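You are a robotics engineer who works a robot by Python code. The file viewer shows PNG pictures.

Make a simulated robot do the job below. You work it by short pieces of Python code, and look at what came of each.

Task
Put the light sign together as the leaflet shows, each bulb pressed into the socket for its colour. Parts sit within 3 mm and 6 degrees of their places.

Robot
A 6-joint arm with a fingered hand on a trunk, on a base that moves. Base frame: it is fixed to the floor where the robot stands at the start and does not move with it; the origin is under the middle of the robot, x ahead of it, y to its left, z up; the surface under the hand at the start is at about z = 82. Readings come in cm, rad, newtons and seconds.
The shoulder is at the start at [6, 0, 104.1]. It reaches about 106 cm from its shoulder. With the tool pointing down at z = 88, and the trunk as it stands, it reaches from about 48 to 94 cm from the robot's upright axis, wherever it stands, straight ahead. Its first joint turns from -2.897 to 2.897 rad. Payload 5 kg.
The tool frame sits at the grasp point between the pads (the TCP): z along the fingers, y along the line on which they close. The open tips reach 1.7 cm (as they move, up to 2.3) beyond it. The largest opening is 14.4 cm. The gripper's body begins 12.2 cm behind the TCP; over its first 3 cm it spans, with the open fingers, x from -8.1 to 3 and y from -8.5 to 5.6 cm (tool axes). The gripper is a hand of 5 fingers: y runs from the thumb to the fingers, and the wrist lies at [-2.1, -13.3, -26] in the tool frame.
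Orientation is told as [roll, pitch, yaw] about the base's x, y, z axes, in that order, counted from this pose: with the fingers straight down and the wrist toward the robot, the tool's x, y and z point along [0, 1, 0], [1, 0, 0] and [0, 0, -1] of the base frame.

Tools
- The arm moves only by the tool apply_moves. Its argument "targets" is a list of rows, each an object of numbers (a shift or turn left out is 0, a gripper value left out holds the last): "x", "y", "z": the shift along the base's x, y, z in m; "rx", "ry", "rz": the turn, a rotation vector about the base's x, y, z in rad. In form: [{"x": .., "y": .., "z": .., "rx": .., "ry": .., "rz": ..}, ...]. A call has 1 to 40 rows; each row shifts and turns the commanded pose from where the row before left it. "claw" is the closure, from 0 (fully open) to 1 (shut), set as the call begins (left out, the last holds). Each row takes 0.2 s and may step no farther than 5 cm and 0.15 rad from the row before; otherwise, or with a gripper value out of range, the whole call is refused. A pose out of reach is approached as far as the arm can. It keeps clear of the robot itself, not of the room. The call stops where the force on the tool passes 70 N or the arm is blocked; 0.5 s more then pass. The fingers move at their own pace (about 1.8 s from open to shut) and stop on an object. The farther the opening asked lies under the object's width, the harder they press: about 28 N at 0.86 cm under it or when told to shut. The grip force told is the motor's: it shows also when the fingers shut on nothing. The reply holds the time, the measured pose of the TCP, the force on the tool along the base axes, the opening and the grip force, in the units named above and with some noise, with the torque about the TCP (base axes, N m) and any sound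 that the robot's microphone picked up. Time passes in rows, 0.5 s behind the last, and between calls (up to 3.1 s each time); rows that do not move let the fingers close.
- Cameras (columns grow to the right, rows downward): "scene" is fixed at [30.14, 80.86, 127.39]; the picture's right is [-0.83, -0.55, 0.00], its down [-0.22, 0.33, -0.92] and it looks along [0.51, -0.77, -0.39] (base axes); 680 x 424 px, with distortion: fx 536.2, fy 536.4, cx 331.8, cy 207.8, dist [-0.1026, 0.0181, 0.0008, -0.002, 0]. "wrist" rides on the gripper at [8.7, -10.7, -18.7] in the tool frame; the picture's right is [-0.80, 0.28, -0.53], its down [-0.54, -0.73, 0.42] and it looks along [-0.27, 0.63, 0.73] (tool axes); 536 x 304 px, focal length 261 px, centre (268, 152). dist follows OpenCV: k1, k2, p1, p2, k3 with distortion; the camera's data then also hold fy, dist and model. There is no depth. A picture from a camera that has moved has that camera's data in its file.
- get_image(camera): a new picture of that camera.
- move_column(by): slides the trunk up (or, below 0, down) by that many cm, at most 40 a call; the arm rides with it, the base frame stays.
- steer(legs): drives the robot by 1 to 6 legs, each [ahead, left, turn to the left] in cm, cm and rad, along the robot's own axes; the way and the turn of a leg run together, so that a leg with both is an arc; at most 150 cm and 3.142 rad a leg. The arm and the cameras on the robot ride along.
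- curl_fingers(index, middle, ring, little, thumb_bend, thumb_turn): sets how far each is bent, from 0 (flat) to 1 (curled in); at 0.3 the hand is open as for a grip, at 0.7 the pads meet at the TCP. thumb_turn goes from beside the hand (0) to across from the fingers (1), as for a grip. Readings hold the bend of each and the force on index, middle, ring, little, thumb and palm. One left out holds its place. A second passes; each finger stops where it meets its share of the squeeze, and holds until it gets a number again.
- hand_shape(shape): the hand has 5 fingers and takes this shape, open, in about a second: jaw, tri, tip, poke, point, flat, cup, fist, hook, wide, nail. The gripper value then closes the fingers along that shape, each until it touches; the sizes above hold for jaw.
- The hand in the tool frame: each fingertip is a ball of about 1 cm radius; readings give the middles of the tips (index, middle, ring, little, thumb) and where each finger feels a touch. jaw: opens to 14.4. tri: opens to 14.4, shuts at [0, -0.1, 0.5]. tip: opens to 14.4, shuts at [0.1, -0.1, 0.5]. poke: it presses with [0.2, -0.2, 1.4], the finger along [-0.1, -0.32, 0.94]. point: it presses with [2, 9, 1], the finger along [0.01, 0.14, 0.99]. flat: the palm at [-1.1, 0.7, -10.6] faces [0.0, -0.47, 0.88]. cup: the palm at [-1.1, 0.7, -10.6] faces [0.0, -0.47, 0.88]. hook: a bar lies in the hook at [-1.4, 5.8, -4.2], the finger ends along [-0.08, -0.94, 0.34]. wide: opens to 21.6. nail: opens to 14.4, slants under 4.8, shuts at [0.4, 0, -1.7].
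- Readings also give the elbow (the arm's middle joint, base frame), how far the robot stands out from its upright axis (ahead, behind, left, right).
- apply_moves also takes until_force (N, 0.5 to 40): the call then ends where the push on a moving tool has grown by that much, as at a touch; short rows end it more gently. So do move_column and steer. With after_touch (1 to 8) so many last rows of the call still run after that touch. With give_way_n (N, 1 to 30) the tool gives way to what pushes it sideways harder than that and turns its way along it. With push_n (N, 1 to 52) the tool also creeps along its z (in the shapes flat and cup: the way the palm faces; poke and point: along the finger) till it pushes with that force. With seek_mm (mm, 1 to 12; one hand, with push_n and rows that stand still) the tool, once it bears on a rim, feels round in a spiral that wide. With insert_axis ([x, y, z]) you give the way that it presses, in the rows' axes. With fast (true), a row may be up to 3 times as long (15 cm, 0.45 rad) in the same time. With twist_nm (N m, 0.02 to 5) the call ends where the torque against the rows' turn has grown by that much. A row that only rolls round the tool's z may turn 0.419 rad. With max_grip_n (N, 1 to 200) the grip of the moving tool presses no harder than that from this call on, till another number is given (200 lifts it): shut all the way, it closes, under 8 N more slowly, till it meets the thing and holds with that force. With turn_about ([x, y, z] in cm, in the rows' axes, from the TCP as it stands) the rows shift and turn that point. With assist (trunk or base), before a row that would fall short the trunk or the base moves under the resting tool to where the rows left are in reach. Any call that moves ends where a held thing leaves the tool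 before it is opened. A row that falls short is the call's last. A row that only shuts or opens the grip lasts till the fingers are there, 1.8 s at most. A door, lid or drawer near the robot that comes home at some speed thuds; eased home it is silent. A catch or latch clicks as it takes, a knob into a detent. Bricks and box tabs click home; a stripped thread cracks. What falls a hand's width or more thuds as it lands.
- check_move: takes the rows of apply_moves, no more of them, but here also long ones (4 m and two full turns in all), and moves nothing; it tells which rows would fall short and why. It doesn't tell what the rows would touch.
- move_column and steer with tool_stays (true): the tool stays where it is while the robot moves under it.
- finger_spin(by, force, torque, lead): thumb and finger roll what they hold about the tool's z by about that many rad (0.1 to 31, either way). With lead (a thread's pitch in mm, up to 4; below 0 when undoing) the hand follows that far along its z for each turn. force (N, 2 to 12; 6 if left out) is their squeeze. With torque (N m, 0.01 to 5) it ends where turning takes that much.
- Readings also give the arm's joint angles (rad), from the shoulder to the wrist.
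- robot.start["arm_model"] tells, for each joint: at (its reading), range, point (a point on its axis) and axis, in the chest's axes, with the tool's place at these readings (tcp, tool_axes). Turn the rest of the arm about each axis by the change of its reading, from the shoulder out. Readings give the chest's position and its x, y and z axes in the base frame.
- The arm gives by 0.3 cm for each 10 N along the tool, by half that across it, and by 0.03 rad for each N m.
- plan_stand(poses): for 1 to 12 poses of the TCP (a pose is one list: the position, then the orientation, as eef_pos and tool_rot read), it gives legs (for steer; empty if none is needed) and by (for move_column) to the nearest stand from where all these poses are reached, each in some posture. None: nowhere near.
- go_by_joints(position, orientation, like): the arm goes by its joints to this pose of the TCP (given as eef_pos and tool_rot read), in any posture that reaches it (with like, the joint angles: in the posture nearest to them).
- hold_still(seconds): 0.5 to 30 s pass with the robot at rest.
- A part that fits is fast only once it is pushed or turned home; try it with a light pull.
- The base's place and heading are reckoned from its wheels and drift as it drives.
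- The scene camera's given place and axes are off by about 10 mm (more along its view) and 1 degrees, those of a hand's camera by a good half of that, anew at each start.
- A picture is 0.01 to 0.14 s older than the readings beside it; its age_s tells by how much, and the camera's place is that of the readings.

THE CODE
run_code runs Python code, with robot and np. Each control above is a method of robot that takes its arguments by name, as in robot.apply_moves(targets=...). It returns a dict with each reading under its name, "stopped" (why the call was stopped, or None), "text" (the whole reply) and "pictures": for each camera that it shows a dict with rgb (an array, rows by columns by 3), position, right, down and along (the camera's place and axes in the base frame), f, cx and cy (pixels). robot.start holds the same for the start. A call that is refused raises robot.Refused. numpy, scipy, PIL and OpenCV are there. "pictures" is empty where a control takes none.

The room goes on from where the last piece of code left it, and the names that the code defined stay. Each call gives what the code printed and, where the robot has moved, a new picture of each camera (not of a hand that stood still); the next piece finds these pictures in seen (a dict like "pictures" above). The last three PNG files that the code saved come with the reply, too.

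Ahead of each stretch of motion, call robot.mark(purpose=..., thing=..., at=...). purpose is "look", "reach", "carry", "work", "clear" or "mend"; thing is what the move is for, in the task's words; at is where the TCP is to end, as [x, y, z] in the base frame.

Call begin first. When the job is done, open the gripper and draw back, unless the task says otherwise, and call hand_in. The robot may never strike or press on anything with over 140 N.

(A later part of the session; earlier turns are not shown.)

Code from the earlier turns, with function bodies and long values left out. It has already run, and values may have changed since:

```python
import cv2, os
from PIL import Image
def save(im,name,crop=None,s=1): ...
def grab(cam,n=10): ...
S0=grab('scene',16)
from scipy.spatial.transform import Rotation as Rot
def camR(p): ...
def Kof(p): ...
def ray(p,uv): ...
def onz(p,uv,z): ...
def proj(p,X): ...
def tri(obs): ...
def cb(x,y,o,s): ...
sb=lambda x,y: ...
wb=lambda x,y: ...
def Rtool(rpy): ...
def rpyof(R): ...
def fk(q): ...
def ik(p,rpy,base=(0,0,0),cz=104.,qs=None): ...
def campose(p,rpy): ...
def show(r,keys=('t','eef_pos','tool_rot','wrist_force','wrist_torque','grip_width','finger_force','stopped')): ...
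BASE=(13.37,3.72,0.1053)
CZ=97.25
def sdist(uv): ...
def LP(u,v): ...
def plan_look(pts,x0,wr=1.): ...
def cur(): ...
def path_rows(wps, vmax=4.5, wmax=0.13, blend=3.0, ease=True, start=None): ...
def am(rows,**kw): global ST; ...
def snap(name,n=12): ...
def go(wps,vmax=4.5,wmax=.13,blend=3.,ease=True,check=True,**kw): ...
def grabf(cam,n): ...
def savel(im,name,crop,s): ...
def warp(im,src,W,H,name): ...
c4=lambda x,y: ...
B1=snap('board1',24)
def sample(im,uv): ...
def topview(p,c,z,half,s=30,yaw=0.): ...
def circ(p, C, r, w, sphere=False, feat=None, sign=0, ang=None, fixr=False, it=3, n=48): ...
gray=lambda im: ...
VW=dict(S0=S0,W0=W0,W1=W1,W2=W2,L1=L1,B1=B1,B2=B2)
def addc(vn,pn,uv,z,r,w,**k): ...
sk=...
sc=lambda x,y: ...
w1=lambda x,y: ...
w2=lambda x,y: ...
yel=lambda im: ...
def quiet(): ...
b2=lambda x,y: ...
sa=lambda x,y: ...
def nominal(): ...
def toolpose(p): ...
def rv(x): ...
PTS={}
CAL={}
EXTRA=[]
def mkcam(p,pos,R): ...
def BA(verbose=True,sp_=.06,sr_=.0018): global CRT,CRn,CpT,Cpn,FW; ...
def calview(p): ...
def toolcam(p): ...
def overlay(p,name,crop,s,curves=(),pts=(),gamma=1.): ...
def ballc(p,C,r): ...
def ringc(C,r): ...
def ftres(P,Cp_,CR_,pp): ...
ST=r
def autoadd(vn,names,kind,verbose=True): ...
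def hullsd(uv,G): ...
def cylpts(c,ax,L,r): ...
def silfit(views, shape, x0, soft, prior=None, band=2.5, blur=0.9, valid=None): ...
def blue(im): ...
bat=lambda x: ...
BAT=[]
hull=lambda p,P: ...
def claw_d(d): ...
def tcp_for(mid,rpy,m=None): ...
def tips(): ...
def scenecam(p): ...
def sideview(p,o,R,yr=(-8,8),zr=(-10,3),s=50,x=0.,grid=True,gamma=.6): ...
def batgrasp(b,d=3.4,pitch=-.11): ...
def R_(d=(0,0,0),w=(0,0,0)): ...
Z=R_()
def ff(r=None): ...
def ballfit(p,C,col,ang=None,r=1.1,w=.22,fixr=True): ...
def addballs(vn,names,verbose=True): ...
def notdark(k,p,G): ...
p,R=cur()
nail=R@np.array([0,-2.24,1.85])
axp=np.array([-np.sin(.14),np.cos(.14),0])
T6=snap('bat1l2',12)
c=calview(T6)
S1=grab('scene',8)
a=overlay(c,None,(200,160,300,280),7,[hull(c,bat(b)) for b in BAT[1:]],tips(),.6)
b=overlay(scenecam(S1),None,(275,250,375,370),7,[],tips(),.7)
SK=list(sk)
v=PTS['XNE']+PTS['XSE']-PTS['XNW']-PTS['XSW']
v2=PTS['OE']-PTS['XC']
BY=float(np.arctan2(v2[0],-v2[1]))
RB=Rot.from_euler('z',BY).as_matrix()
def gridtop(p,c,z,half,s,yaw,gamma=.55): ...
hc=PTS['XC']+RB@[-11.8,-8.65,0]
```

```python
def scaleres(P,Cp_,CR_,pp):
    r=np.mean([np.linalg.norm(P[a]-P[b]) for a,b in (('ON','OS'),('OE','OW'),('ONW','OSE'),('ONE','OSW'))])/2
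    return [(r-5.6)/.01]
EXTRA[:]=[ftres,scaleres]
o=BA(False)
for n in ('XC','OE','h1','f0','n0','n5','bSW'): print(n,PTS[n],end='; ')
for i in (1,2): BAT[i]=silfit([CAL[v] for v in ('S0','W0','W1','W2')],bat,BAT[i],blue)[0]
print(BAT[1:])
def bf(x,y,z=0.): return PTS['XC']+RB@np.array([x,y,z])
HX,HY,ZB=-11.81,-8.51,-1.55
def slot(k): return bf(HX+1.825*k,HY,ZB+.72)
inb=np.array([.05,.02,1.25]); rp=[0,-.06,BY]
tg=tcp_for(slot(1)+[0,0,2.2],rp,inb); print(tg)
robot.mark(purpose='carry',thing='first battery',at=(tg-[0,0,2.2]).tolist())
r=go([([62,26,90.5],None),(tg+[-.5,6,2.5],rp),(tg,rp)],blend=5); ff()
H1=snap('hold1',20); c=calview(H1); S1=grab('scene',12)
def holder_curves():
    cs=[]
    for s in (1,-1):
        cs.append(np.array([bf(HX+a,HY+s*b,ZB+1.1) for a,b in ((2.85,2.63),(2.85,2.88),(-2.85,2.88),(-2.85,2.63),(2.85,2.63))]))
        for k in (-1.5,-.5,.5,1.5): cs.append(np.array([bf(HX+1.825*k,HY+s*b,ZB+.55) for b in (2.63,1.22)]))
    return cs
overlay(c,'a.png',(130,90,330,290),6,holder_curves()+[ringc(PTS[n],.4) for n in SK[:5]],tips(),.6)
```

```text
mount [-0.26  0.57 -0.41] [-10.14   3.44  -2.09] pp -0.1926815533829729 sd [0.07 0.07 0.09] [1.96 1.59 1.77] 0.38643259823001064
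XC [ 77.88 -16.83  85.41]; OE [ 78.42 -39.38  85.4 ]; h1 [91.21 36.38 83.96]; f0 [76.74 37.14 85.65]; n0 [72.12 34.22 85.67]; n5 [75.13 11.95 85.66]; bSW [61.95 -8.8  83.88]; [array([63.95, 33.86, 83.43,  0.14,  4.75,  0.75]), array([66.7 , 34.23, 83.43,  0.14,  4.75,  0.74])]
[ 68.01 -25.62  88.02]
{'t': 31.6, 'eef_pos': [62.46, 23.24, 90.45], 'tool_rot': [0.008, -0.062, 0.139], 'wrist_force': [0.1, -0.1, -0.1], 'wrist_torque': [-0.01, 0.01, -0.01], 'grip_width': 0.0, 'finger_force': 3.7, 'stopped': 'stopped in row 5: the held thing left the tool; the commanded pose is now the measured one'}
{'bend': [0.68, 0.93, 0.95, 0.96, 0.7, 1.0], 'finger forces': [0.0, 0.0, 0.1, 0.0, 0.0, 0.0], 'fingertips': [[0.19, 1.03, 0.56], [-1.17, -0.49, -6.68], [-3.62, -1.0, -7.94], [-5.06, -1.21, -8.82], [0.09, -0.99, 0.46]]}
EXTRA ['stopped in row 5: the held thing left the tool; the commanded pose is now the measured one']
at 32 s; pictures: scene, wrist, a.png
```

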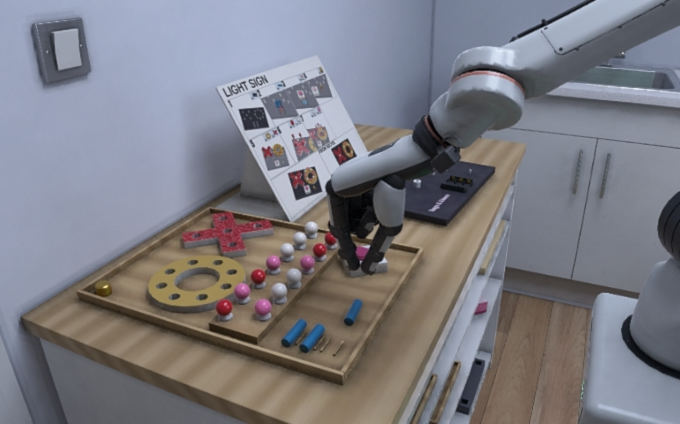

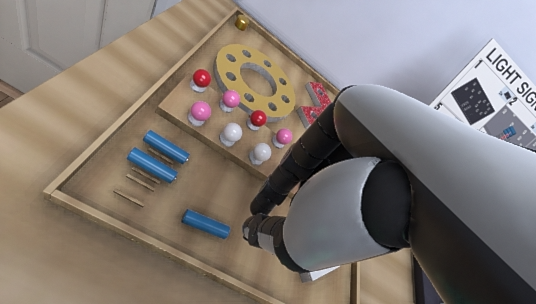

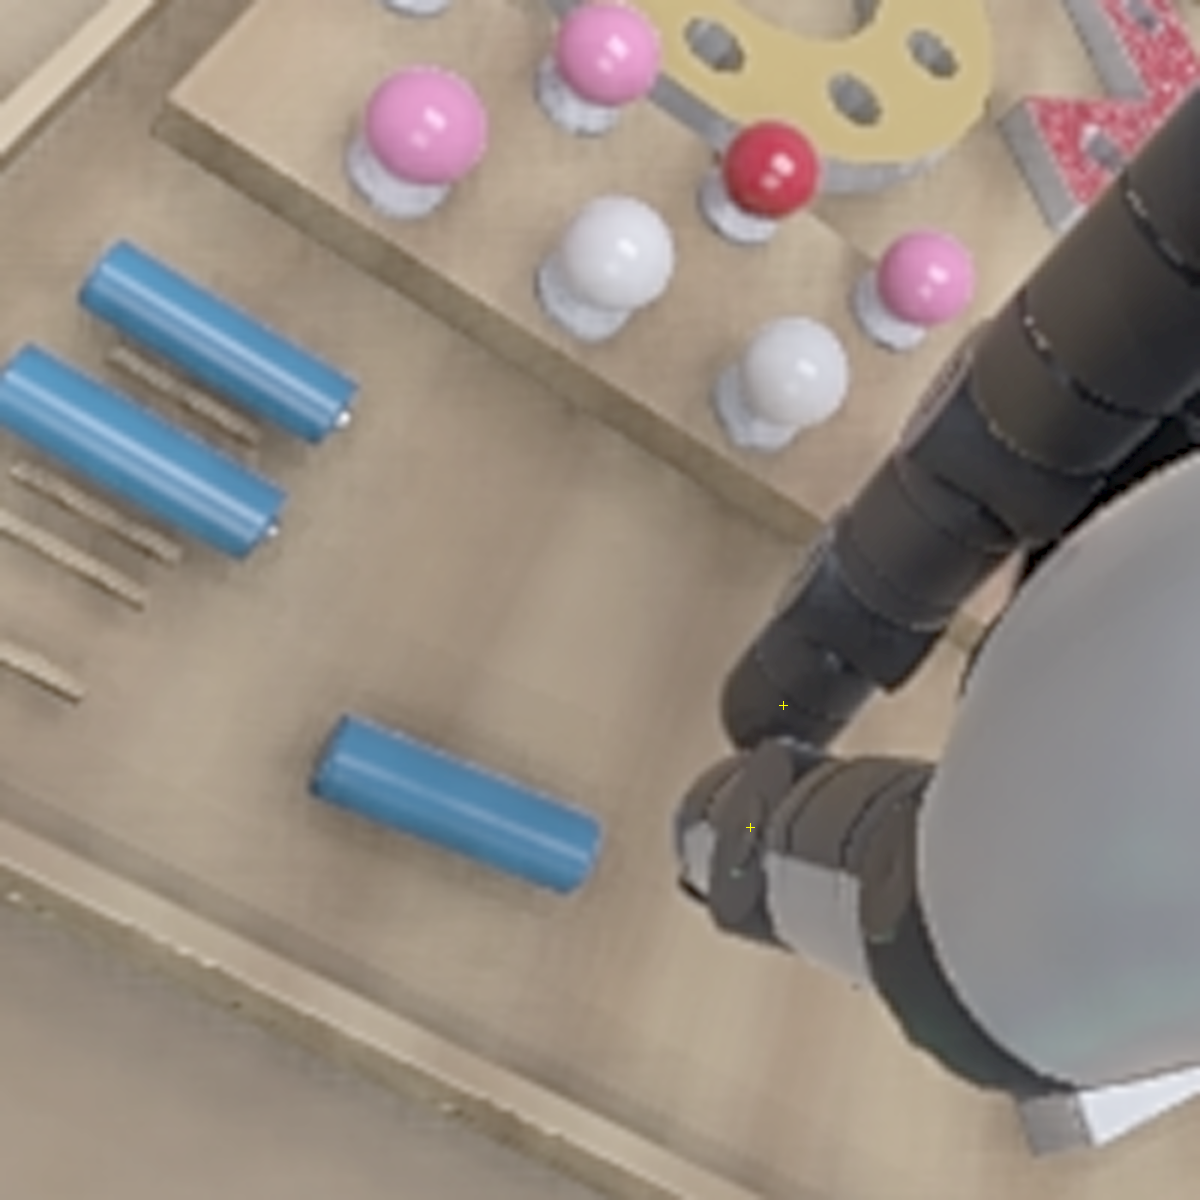

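```python
def ikpath(wps,q=None,n=10):
    q=np.array(ST['joint angles']) if q is None else q; p=np.array(ST['eef_pos']);o=np.array(ST['tool_rot']);mn=9
    for w,a in wps:
        mn=9;mx=0
        for t in np.linspace(0,1,n+1)[1:]:
            q,e=ik(p+(np.array(w)-p)*t,o+(np.array(a)-o)*t,BASE,CZ,q);mn=min(mn,abs(q[5]));mx=max(mx,e)
        print(w,a,q,'err',mx,'min|q6| %.2f'%mn);p=np.array(w,float);o=np.array(a,float)
    return q
for y0 in (-np.pi/2,np.pi/2):
    ikpath([([62,25,85],[0,0,y0+.25]),([67,-25.5,86],[0,0,y0]),([66.7,34,85],[0,0,y0+.14])]);print()
VW['H1']=H1; autoadd('H1',['h0','h1','h2','h3','h6','h7'],'hole',False); addballs('H1',['f0','f1','f2','f3','n0','n1','n2'],False); o=BA(False)
S2=grab('scene',12)
x,e=silfit([CAL['H1'],scenecam(S2)],bat,list(onz(CAL['H1'],(206,224),83.4))+[.27,4.75,.74],blue); print(x,e); BAT[0]=x
for i in (1,2):
    x,e=silfit([CAL['H1'],scenecam(S2)],bat,BAT[i],blue); print(BAT[i],x,e);BAT[i]=x
t=[topview(CAL['H1'],BAT[i],83.4,(1.5,3.5),100,BAT[i][3]) for i in range(3)]
Image.fromarray(np.vstack(t)).save('a.png'); save(S2['rgb'],'b.png',(330,285,380,335),14)
```

```text
[62, 25, 85] [0, 0, -1.3207963267948966] [-0.62  0.28  0.    1.87 -1.07  1.63  1.79] err 0 min|q6| 0.61
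[67, -25.5, 86] [0, 0, -1.5707963267948966] [ 0.45  0.23  0.    1.91 -1.08  1.08  1.4 ] err 0 min|q6| 1.08
[66.7, 34, 85] [0, 0, -1.4307963267948964] [-0.67  0.56  0.    1.45 -1.11  1.88  1.73] err 0 min|q6| 1.14

[62, 25, 85] [0, 0, 1.8207963267948966] [-0.07  0.25  0.    1.91  0.33  1.36 -2.39] err 0 min|q6| 0.40
[67, -25.5, 86] [0, 0, 1.5707963267948966] [ 0.81  0.69  0.    1.22 -0.21  2.04 -3.  ] err 0.75 min|q6| 1.42
[66.7, 34, 85] [0, 0, 1.7107963267948967] [-0.21  0.38  0.    1.73  0.41  1.23 -2.13] err 0 min|q6| 1.23

mount [-0.26  0.56 -0.4 ] [-10.69   3.45  -1.87] pp -0.2110281195080821 sd [0.07 0.07 0.09] [1.87 1.55 1.74] 0.3824141855438577
[62.28 25.86 83.46  0.25  4.72  0.71] 0.06870294595232244
[63.95 33.86 83.43  0.14  4.75  0.75] [63.94 33.83 83.49  0.14  4.82  0.74] 0.1019907530377135
[66.7  34.23 83.43  0.14  4.75  0.74] [66.67 34.2  83.48  0.14  4.79  0.73] 0.10164462588752964
at 32 s; pictures: a.png, b.png
```

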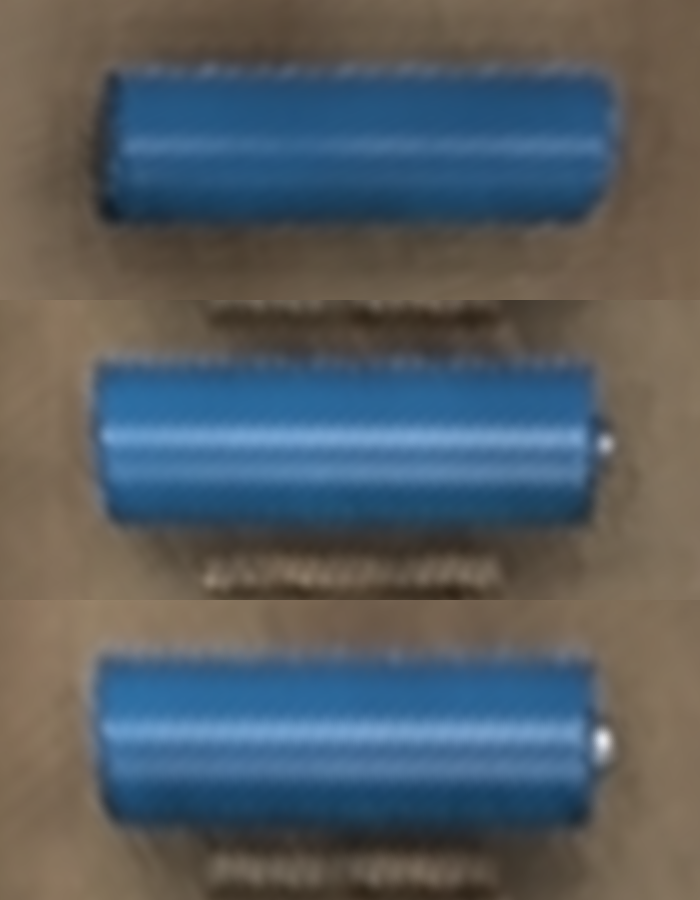

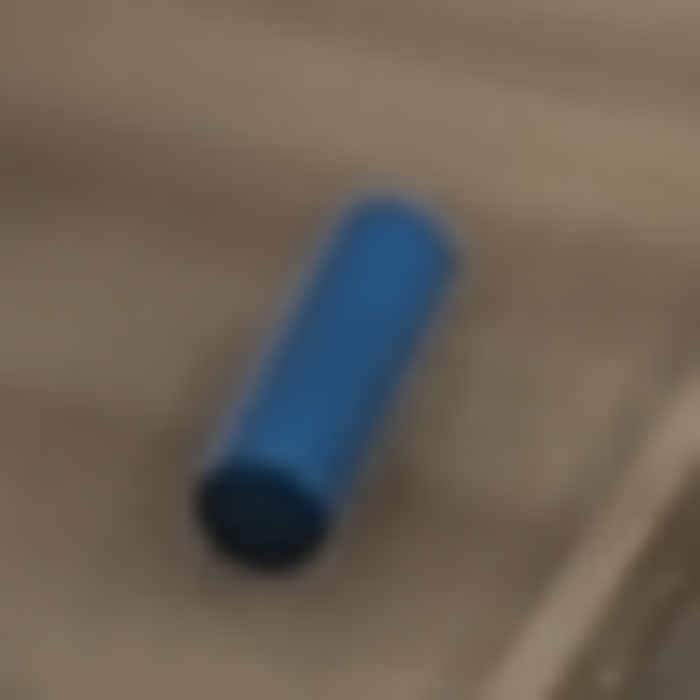

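```python
def endgrasp(b,h=.88):
    yaw=b[3]-np.pi/2; rp=[0,0,yaw]
    return tcp_for(b[:3]*[1,1,0]+[0,0,83.42+h],rp,[.03,-.1,.47]),rp
g,rp=endgrasp(BAT[0]); print(g)
robot.mark(purpose='mend',thing='first battery',at=g.tolist())
r=go([(g+[0,-.5,4.5],[0,0,rp[2]+.2]),(g+[0,0,2.2],rp)],claw=claw_d(7.9),wmax=.145); ff()
E1=snap('end1h',20); c=calview(E1); S1=grab('scene',12); print(c['tcp'])
overlay(c,'a.png',(170,110,330,304),6,[hull(c,bat(b)) for b in BAT],tips(),.7)
u=proj(CAL['S0'],cur()[0]).astype(int);overlay(scenecam(S1),'b.png',(u[0]-70,u[1]-70,u[0]+70,u[1]+55),8,[hull(CAL['S0'],bat(BAT[0]))],tips(),.7)
```

```text
[62.27 25.76 84.77]
{'t': 35.4, 'eef_pos': [62.14, 25.95, 86.9], 'tool_rot': [0.001, 0.001, -1.319], 'wrist_force': [0.4, 0.9, 0.1], 'wrist_torque': [0.01, 0.03, -0.02], 'grip_width': 5.81, 'finger_force': 0.0, 'stopped': None}
{'bend': [0.53, 0.93, 0.95, 0.96, 0.55, 1.0], 'finger forces': [0.0, 0.1, 0.0, 0.0, 0.1, 0.1], 'fingertips': [[0.04, 3.92, 0.57], [-1.17, -0.49, -6.68], [-3.62, -1.0, -7.94], [-5.21, -1.23, -8.79], [0.0, -4.06, 0.42]]}
[62.11 25.88 86.96]
at 35 s; pictures: scene, wrist, a.png, b.png
```

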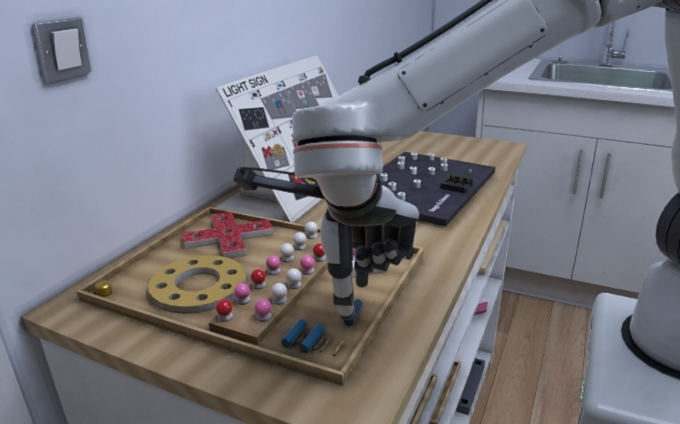

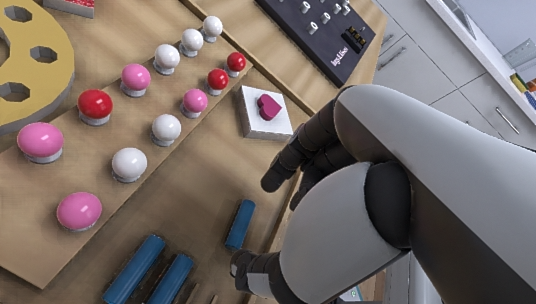

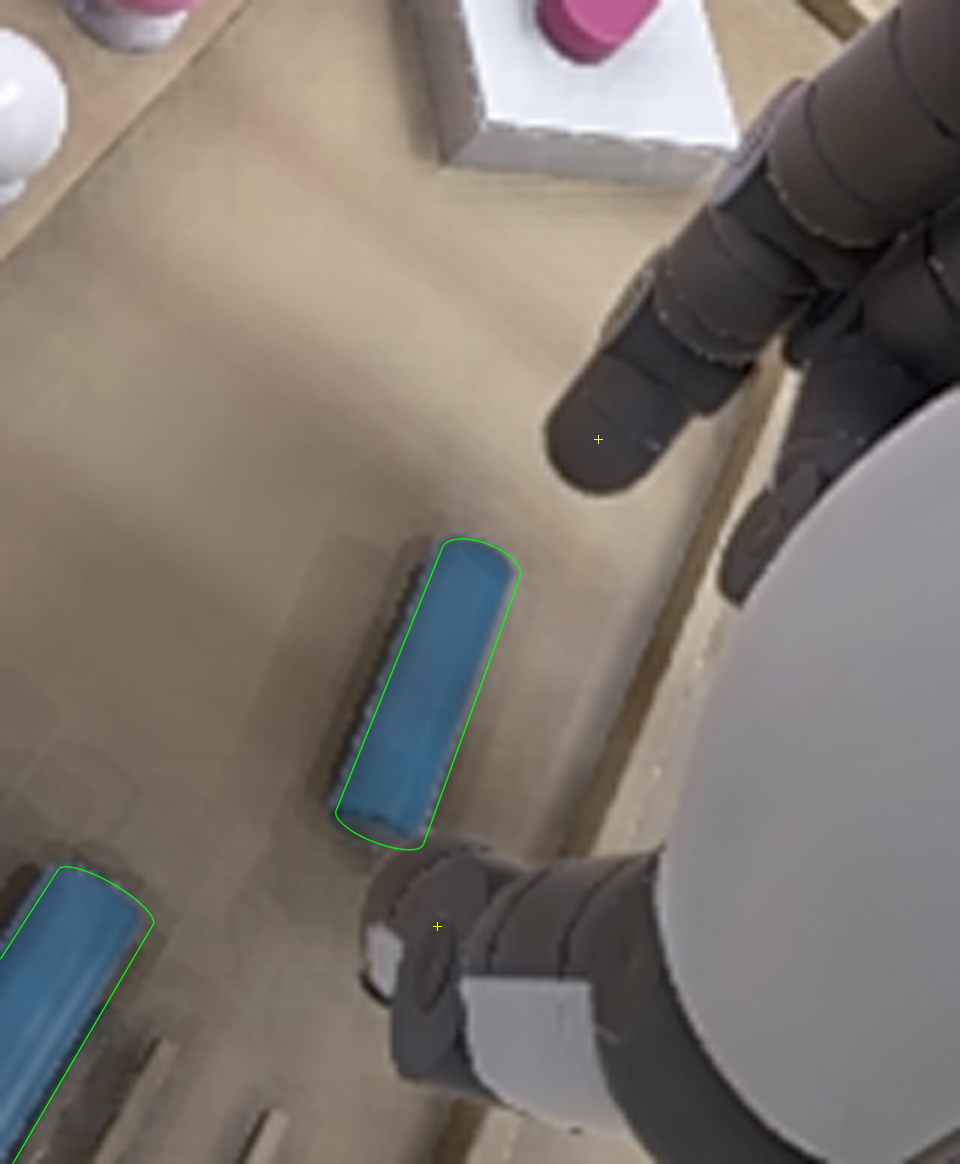

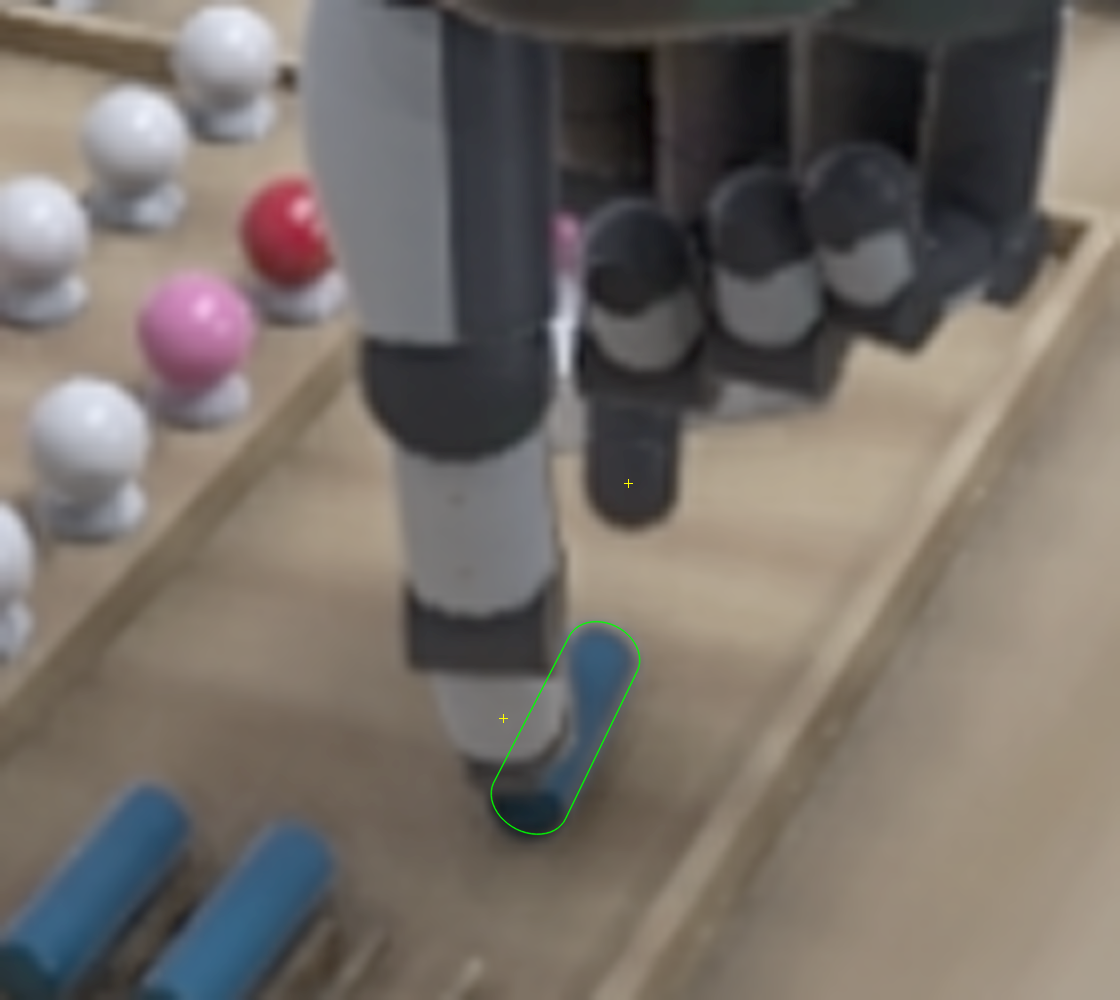

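```python
VW['E1']=E1; addballs('E1',['f1','f2','f3','f4','f5','f6','n0','n1','n2','n3','n4','n5']); print(); autoadd('E1',['h4','h5'],'hole')
o=BA()
for n in ('XC','OE','h1','f0','n0','n5','bSW'): print(n,PTS[n],end='; ')
x,e=silfit([CAL['H1'],scenecam(S2),CAL['E1']],bat,BAT[0],blue); print(x,e); BAT[0]=x
def ctcp(v): return CAL[v]['position']-camR(CAL[v])@CRT.T@CpT
print(ctcp('E1'),endgrasp(BAT[0]))
```

```text
E1 f1 p [0.66 0.14] 1.15 0.009 | E1 f2 r [-0.09 -0.18] 1.13 0.009 | E1 f3 p [ 0.18 -0.04] 1.15 0.015 | E1 f4 w [-0.23  0.63] 1.18 0.009 | E1 f5 w [-0.09  0.1 ] 1.17 0.018 | E1 f6 w [-0.31  0.14] 1.2 0.008 | E1 n0 p [0.33 0.14] 1.16 0.009 | E1 n1 w [-0.11  0.25] 1.18 0.001 | E1 n2 w [-0.23 -0.04] 1.18 0.008 | E1 n3 p [-0.08  0.01] 1.15 0.02 | E1 n4 r [-0.5 -0.1] 1.12 0.017 | E1 n5 r [-0.45 -0.28] 1.12 0.015 | 
E1 h4 [0.95 0.04] [88.63 26.28 83.96] 0.87 0.019
E1 h5 [ 0.96 -0.11] [84.47 27.36 83.96] 0.87 0.014
mount [-0.2   0.58 -0.35] [-11.43   3.31  -1.9 ] pp -0.7059748389581978 sd [0.05 0.05 0.07] [1.46 1.4  1.61] 0.3137132670232725
S0 49 rms 0.14 [-0.63  0.01  1.47] [ 26.84  -6.99 -12.13]
W0 25 rms 0.15 [-0.11 -0.08 -0.02] [-1.52 -0.72 -4.39]
W1 19 rms 0.13 [-0.01  0.   -0.01] [-0.51 -0.02  0.16]
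W2 16 rms 0.11 [ 0.01 -0.03 -0.01] [-0.85  0.18 -1.15]
L1 6 rms 0.11 [ 0.02 -0.01  0.01] [-0.44 -0.18  0.23]
B1 20 rms 0.08 [0.04 0.02 0.01] [-0.08 -0.47 -0.08]
B2 13 rms 0.12 [-0.04 -0.02 -0.01] [ 0.58  0.71 -1.44]
T1 26 rms 0.10 [ 0.02 -0.05  0.  ] [1.41 0.17 0.99]
T2 5 rms 0.08 [-0.03  0.02 -0.04] [0.32 0.79 0.2 ]
T3 5 rms 0.13 [0.04 0.03 0.07] [ 0.24 -0.63 -0.31]
T4 4 rms 0.10 [-0.04 -0.06 -0.05] [-0.15  0.42 -1.07]
T5 5 rms 0.10 [0.01 0.05 0.01] [-0.02  0.14  0.72]
H1 13 rms 0.10 [-0.02  0.04 -0.01] [ 0.31 -0.59  0.16]
E1 14 rms 0.10 [-0.    0.    0.05] [-0.26  0.02  0.14]
XC [ 77.89 -16.88  85.4 ]; OE [ 78.42 -39.45  85.4 ]; h1 [91.21 36.3  83.97]; f0 [76.75 37.09 85.63]; n0 [72.13 34.17 85.65]; n5 [75.17 11.89 85.64]; bSW [61.99 -8.83 83.87]; [62.34 25.82 83.37  0.25  4.68  0.72] 0.09249259186377261
[62.1  25.89 87.01] (array([62.33, 25.71, 84.77]), [0, 0, np.float64(-1.316913685165506)])
at 35 s; pictures: none, as the robot has not moved
```

```python
g,rp=endgrasp(BAT[0],.80); d=g-ctcp('E1'); print(g,d)
w=Rot.from_matrix(Rtool(rp)@(camR(CAL['E1'])@CRT.T).T).as_rotvec()
rows=[R_([d[0]/2,d[1]/2,-.5],w/2)]*2+[R_([0,0,(d[2]+1.0+.45)/2])]*2+[R_([0,0,-.12])]*5
r=am(rows,until_force=2.0); ff(); print(tips())
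```

```text
[62.33 25.71 84.69] [ 0.23 -0.18 -2.32]
{'t': 37.8, 'eef_pos': [62.4, 25.64, 84.48], 'tool_rot': [-0.001, 0.001, -1.319], 'wrist_force': [-0.9, -0.6, -0.5], 'wrist_torque': [-0.02, 0.02, 0.02], 'grip_width': 5.81, 'finger_force': 0.1, 'stopped': None}
{'bend': [0.53, 0.93, 0.95, 0.96, 0.55, 1.0], 'finger forces': [0.1, 0.1, 0.0, 0.0, 0.1, 0.0], 'fingertips': [[0.04, 3.92, 0.57], [-1.17, -0.49, -6.68], [-3.62, -1.0, -7.94], [-5.21, -1.23, -8.79], [0.0, -4.06, 0.42]]}
(array([63.41, 21.85, 83.91]), array([61.39, 29.57, 84.06]))
at 38 s; pictures: scene, wrist
```

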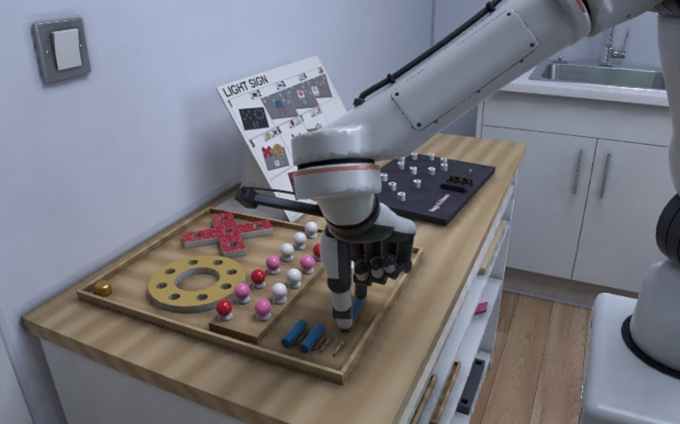

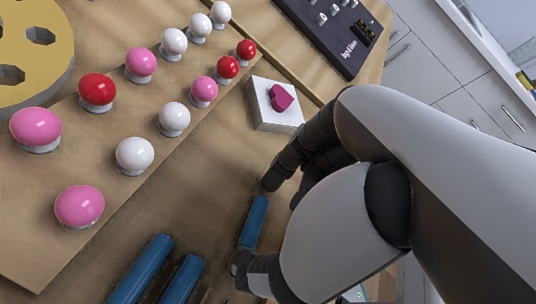

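```python
r=am([R_([-.03,.03,.12]),Z,Z,Z],claw=1.0,max_grip_n=6); ff(); print(tips())
```

```text
{'t': 39.1, 'eef_pos': [62.42, 25.73, 84.57], 'tool_rot': [-0.001, 0.001, -1.319], 'wrist_force': [-0.1, -0.6, 1.1], 'wrist_torque': [-0.01, 0.0, 0.01], 'grip_width': 4.5, 'finger_force': 5.9, 'stopped': None}
{'bend': [0.57, 0.96, 0.98, 0.99, 0.57, 1.0], 'finger forces': [5.0, 0.0, 0.1, 0.0, 5.2, 0.0], 'fingertips': [[-0.04, 3.2, 0.63], [-1.19, -0.59, -7.41], [-3.56, -0.99, -8.41], [-5.12, -1.05, -9.28], [-0.01, -3.27, 0.42]], 'touch': [[0.05, 2.56, 0.72], None, None, None, [-0.06, -2.42, 0.78]]}
EXTRA ['mean force: [-0.12, 0.19, 0.35]', 'touch: [[0.05, 2.56, 0.72], -, -, -, [-0.06, -2.42, 0.78]]']
(array([63.18, 22.62, 83.94]), array([61.6 , 28.89, 84.15]))
at 39 s; pictures: scene, wrist
```

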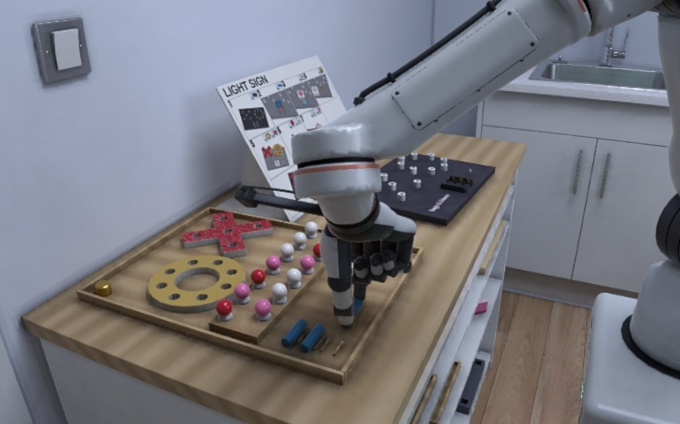

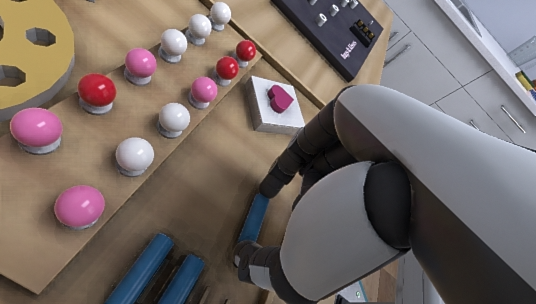

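```python
p,R=cur(); ix=R@np.array([0,3.2,.6]); axp=-R[:,0]
print(rv(axp*.04)@(R@np.array([0,-6.5,0]))-R@np.array([0,-6.5,0]))
if (rv(axp*.04)@(R@np.array([0,-6.5,0])))[2]>0: axp=-axp
r=am([Z,R_([0,0,-.04],axp*.012),R_([0,0,-.04],axp*.012),R_([0,0,-.04],axp*.012)],claw=claw_d(7.5),turn_about=ix.tolist()); ff(); print(tips())
r=am([Z,Z,Z],claw=1.0); ff(); print(tips())
```

```text
[ 0.   -0.   -0.26]
{'t': 41.2, 'eef_pos': [62.42, 25.7, 84.44], 'tool_rot': [0.001, -0.031, -1.319], 'wrist_force': [-1.6, -0.7, 1.9], 'wrist_torque': [0.08, 0.04, 0.03], 'grip_width': 5.3, 'finger_force': 0.0, 'stopped': None}
{'bend': [0.54, 0.93, 0.95, 0.96, 0.55, 1.0], 'finger forces': [0.0, 0.0, 0.0, 0.0, 1.6, 0.0], 'fingertips': [[-0.06, 3.87, 0.62], [-1.24, -0.65, -6.66], [-3.48, -0.97, -7.85], [-5.18, -1.23, -8.8], [-0.05, -3.77, 0.38]], 'touch': [None, None, None, None, [0.47, -4.19, 1.73]]}
EXTRA ['touch: [-, -, -, -, [0.47, -4.19, 1.73]]']
(array([63.33, 21.92, 83.94]), array([61.44, 29.33, 83.94]))
{'t': 42.7, 'eef_pos': [62.45, 25.67, 84.45], 'tool_rot': [0.001, -0.033, -1.321], 'wrist_force': [0.2, -0.6, -0.3], 'wrist_torque': [0.01, -0.04, -0.02], 'grip_width': 4.55, 'finger_force': 6.5, 'stopped': None}
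{'bend': [0.58, 0.99, 1.0, 1.0, 0.57, 1.0], 'finger forces': [5.7, 0.0, 0.0, 0.1, 5.7, 0.0], 'fingertips': [[0.11, 3.11, 0.51], [-1.25, -0.65, -8.03], [-3.5, -0.93, -9.01], [-5.05, -0.97, -9.72], [-0.05, -3.58, 0.4]], 'touch': [[0.03, 2.29, 0.52], None, None, None, [0.0, -2.63, 0.45]]}
EXTRA ['mean force: [0.11, -0.08, 0.07]', 'touch: [[0.03, 2.29, 0.52], -, -, -, [0.0, -2.63, 0.45]]']
(array([63.33, 22.67, 84.04]), array([61.52, 29.11, 83.93]))
at 43 s; pictures: scene, wrist
```

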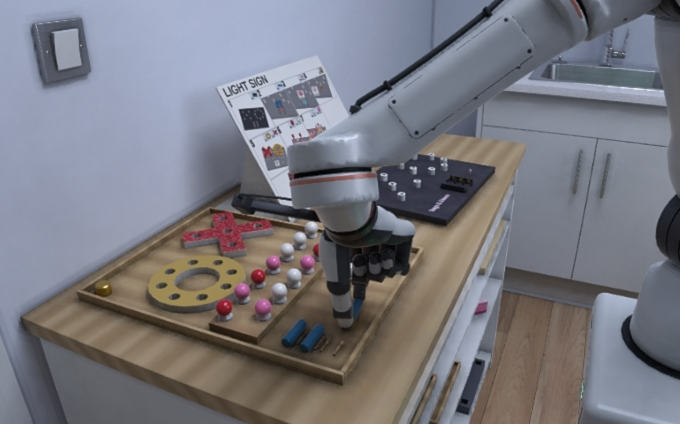

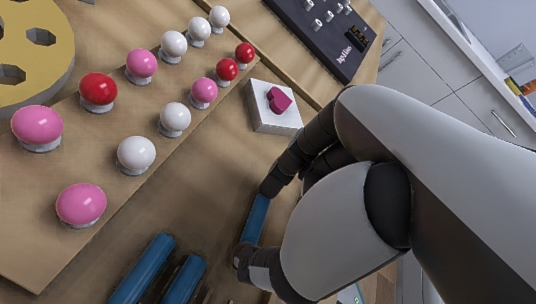

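```python
def Rz(a): return Rot.from_euler('z',a).as_matrix()
def held_pose(b,z=83.32):
    p,R=cur(); return R.T@(np.array([b[0],b[1],z])-p), R.T@np.array([-np.sin(b[3]),np.cos(b[3]),0])
G=snap('end1g',12)
inb,inax=held_pose(BAT[0]); inb[1]=-.17; print(inb,inax)
Rg=Rz(BY-BAT[0][3])@cur()[1]
ZB=-1.55
def slot(k): return bf(HX+1.825*k,HY+.085,ZB+.72)   # middle of the blue body, nub to the right
tg=slot(-1)+[0,0,2.0]-Rg@inb; print(tg)
robot.mark(purpose='carry',thing='first battery',at=(tg-[0,0,1.5]).tolist())
p=cur()[0]
r=go([(p+[0,0,4.5],None),(tg+[0,5,2.5],Rg),(tg,Rg)],blend=3,vmax=4.); ff()
H2=snap('hold2',24); c=calview(H2); S1=grab('scene',12)
def heldbat(c):
    a=c['Rt']@inax; return cylpts(c['tcp']+c['Rt']@inb,a,4.85,.72)
overlay(c,'a.png',(150,130,330,304),7,holder_curves()+[hull(c,heldbat(c))]+[ringc(PTS[n],.4) for n in SK],tips(),.55)
```

```text
[-0.07 -0.17  1.12] [-0.   -1.   -0.03]
[ 64.54 -25.76  87.7 ]
{'t': 46.6, 'eef_pos': [64.67, -25.88, 87.56], 'tool_rot': [-0.001, -0.036, -1.541], 'wrist_force': [-0.5, -1.3, -0.4], 'wrist_torque': [-0.01, 0.0, 0.0], 'grip_width': 4.55, 'finger_force': 5.8, 'stopped': None}
{'bend': [0.58, 1.0, 1.0, 1.0, 0.57, 1.0], 'finger forces': [5.8, 0.0, 0.0, 0.0, 5.7, 0.1], 'fingertips': [[0.11, 3.11, 0.51], [-1.25, -0.31, -8.29], [-3.55, -0.61, -9.29], [-5.31, -0.84, -10.11], [-0.05, -3.58, 0.4]], 'touch': [[0.08, 2.37, 0.51], None, None, None, [0.04, -2.57, 0.37]]}
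EXTRA ['touch: [[0.08, 2.37, 0.51], -, -, -, [0.04, -2.57, 0.37]]']
at 47 s; pictures: scene, wrist, a.png
```

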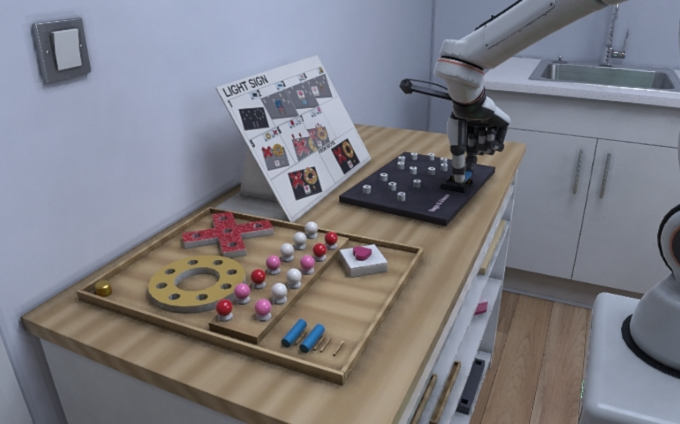

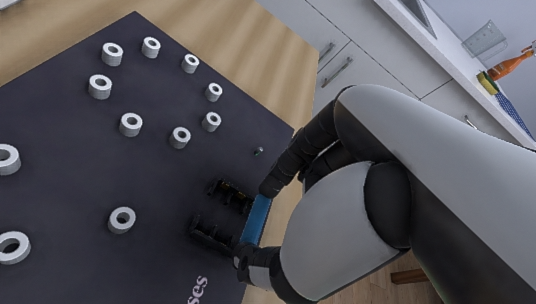

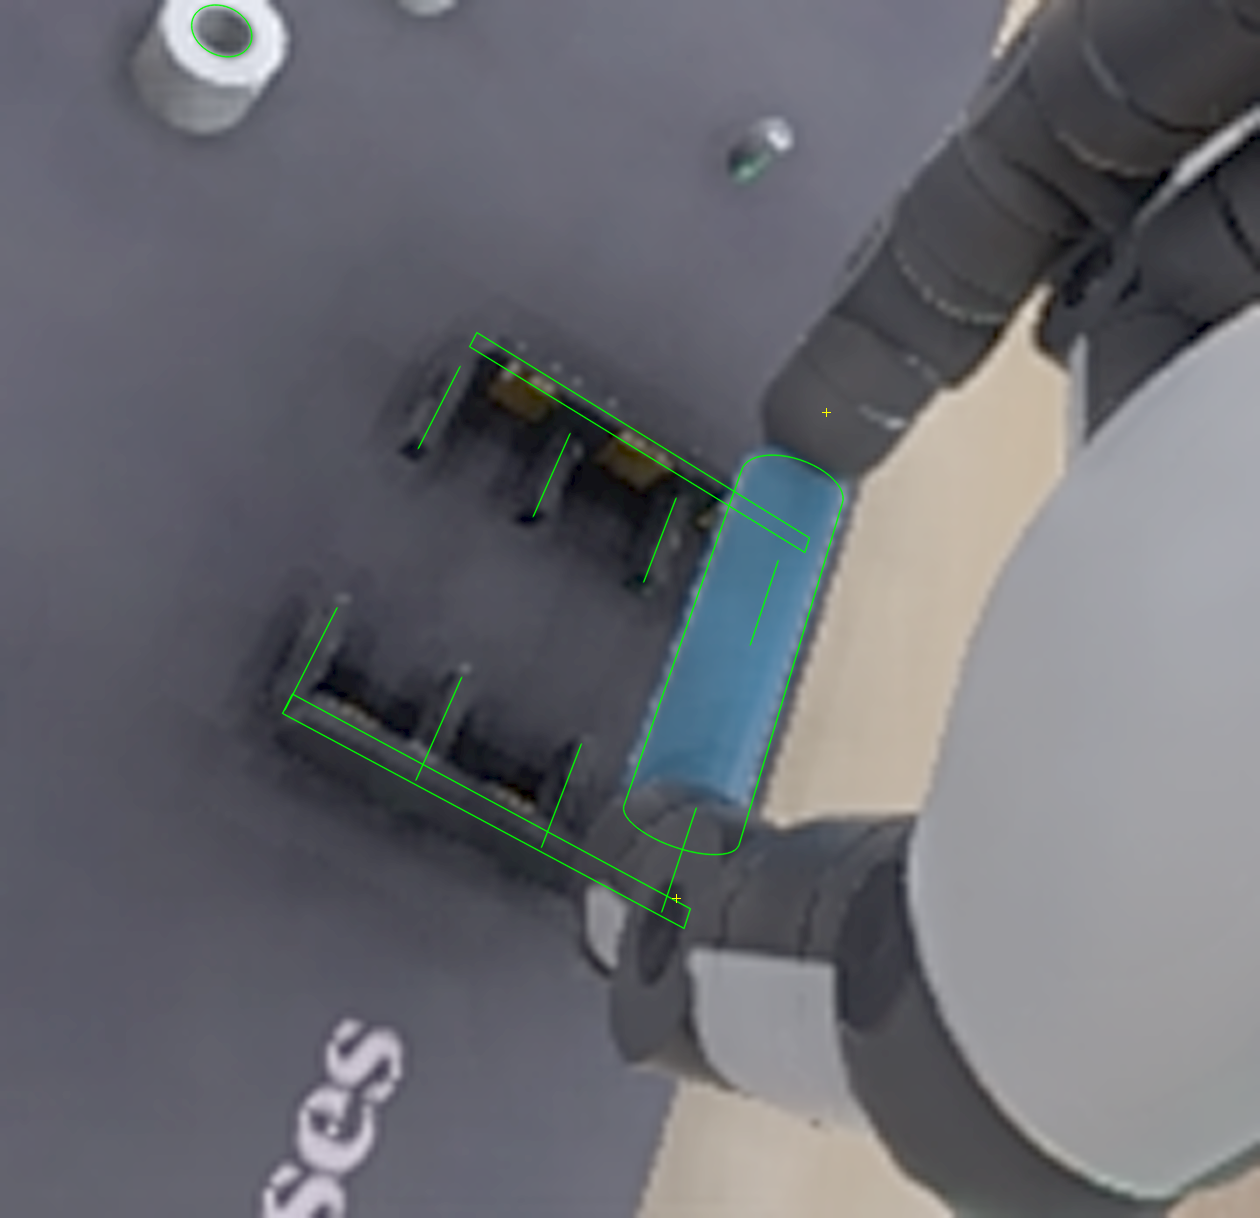

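```python
VW['H2']=H2; autoadd('H2',[n for n in SK if n not in('XC','XSW')],'sock',False)
o=BA(False)
for n in ('XC','OE','h1','f0','n0','n5','bSW'): print(n,PTS[n],end='; ')
def calfull(v):
    c=dict(CAL[v]);c['Rt']=camR(c)@CRT.T;c['tcp']=c['position']-c['Rt']@CpT;return c
c=calfull('H2'); print(c['tcp'],rpyof(c['Rt']))
def blue2(im):
    ch=(im[...,2]-im[...,0]); return np.clip((ch-8)/(np.percentile(ch[ch>30],60)-8),0,1)
def fitheld(c,inb,inax):
    tc=toolcam(c); x0=np.r_[inb,np.arctan2(inax[0],-inax[1]),inax[2],.72]
    sh=lambda x: cylpts(x[:3],[np.sin(x[3]),-np.cos(x[3]),x[4]],4.85,x[5])
    ylim=proj(tc,inb+np.array([0,-1.5,0]))[1]
    x,e=silfit([tc],sh,x0,blue2,prior=lambda x:(x-x0)[[2,4]]*200,valid=lambda k,p,G:G[:,1]<ylim)
    print('held',x,e); return x[:3],np.array([np.sin(x[3]),-np.cos(x[3]),x[4]])
inb[2]=1.07; inb,inax=fitheld(c,inb,inax)
WH,DH=1.0,.6
def holder_curves():
    cs=[]
    for s in (1,-1):
        cs.append(np.array([bf(HX+a,HY+s*b,ZB+WH) for a,b in ((2.85,2.63),(2.85,2.88),(-2.85,2.88),(-2.85,2.63),(2.85,2.63))]))
        for k in (-1.5,-.5,.5,1.5): cs.append(np.array([bf(HX+1.825*k,HY+s*b,ZB+h) for b,h in ((2.63,DH),(1.22,DH),(1.22,0))]))
    return cs
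HY=-8.50
a=overlay(c,None,(180,170,285,270),9,holder_curves()+[hull(c,heldbat(c))],[],.5)
b=overlay(CAL['B1'],None,(100,180,175,250),9*100/70,holder_curves(),[],.5)
Image.fromarray(a).save('a.png');Image.fromarray(b).save('b.png')
print('offset',RB.T@(slot(-1)-c['tcp']-c['Rt']@inb),'axis',RB.T@c['Rt']@inax)
```

```text
mount [-0.18  0.57 -0.35] [-11.49   3.1   -1.71] pp -0.7012282933147795 sd [0.05 0.05 0.06] [1.4  1.32 1.5 ] 0.28482493061875336
XC [ 77.89 -16.88  85.42]; OE [ 78.41 -39.44  85.42]; h1 [91.22 36.3  83.97]; f0 [76.75 37.09 85.63]; n0 [72.13 34.18 85.65]; n5 [75.17 11.89 85.64]; bSW [61.98 -8.83 83.88]; [ 64.68 -25.88  87.55] [-0.   -0.04 -1.54]
held [-0.1  -0.22  1.07  0.01 -0.03  0.79] 0.12090880080261597
offset [-0.11  0.09 -1.89] axis [ 0.01  1.   -0.  ]
at 47 s; pictures: a.png, b.png
```

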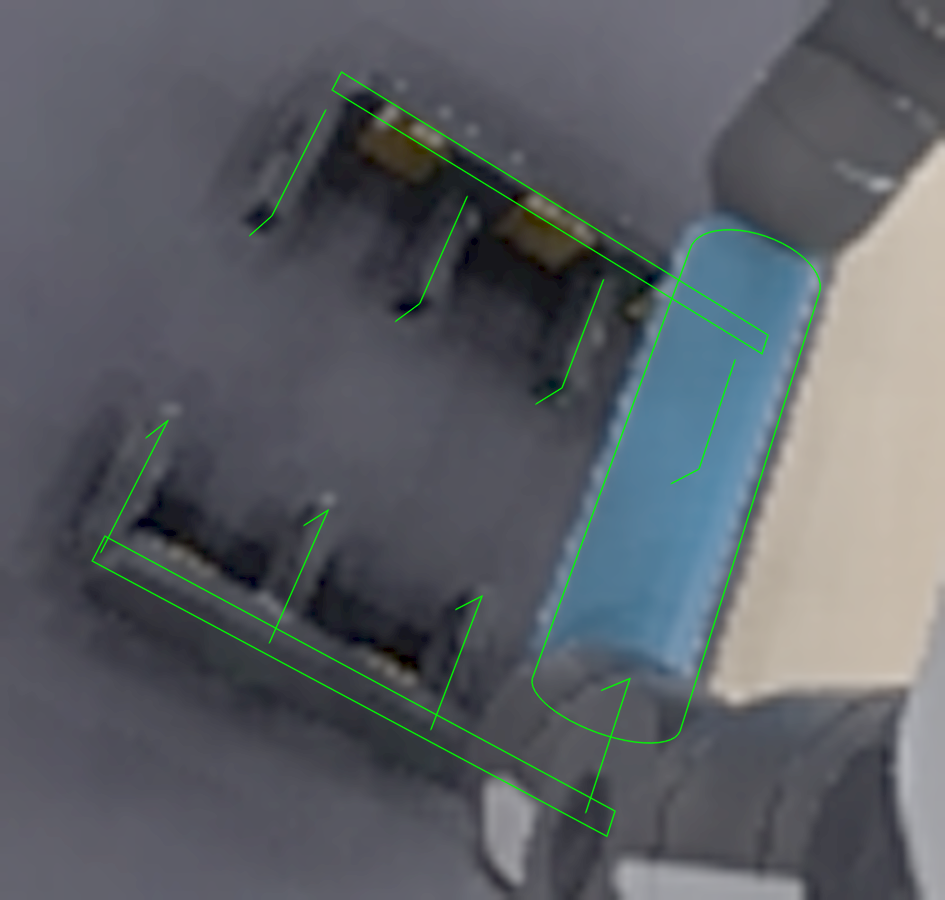

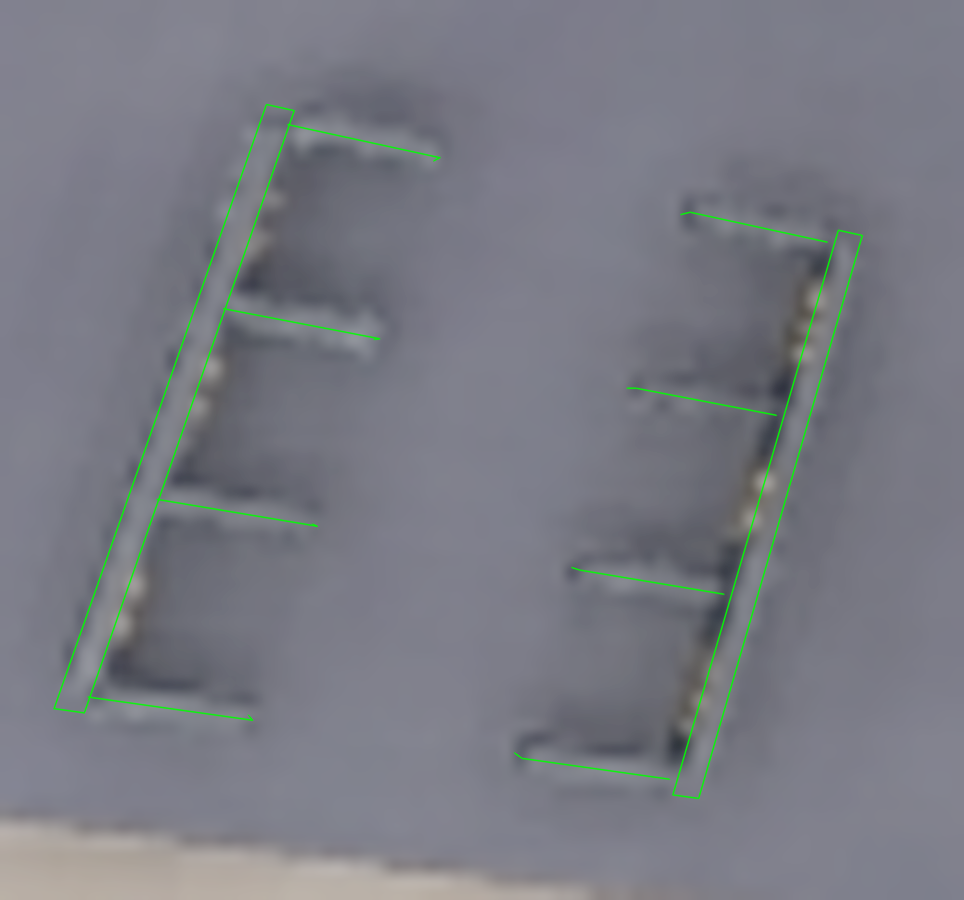

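```python
d=RB@np.array([-.11,.15,0])
rows=[R_([d[0]/2,d[1]/2,-.25])]*2+[R_([0,0,-.12])]*12
r=am(rows,until_force=2.0); ff()
def quick(name,socks=None,n=12):
    p=snap(name,n); c=calview(p)
    return c
c=quick('hold3'); print('offset',RB.T@(slot(-1)-c['tcp']-c['Rt']@inb))
overlay(c,'a.png',(190,160,295,270),9,holder_curves()+[hull(c,heldbat(c))],[],.5)
```

```text
{'t': 49.2, 'eef_pos': [64.44, -25.6, 86.51], 'tool_rot': [-0.002, -0.038, -1.541], 'wrist_force': [0.9, 0.6, 0.8], 'wrist_torque': [0.07, 0.04, 0.0], 'grip_width': 4.54, 'finger_force': 6.3, 'stopped': "stopped in row 11: the force on the tool changed by as much as was asked; the commanded pose now lies on the row's line, as far along as the tool got"}
{'bend': [0.58, 1.0, 1.0, 1.0, 0.57, 1.0], 'finger forces': [5.4, 0.0, 0.0, 0.0, 6.8, 0.1], 'fingertips': [[0.11, 3.11, 0.51], [-1.25, -0.31, -8.29], [-3.55, -0.61, -9.29], [-5.31, -0.84, -10.11], [-0.05, -3.58, 0.4]], 'touch': [[0.03, 2.39, 0.53], None, None, None, [-0.01, -2.75, 0.67]]}
EXTRA ['touch: [[0.03, 2.39, 0.53], -, -, -, [-0.01, -2.75, 0.67]]', "stopped in row 11: the force on the tool changed by as much as was asked; the commanded pose now lies on the row's line, as far along as the tool got"]
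offset [ 0.21 -0.18 -0.92]
at 49 s; pictures: scene, wrist, a.png
```

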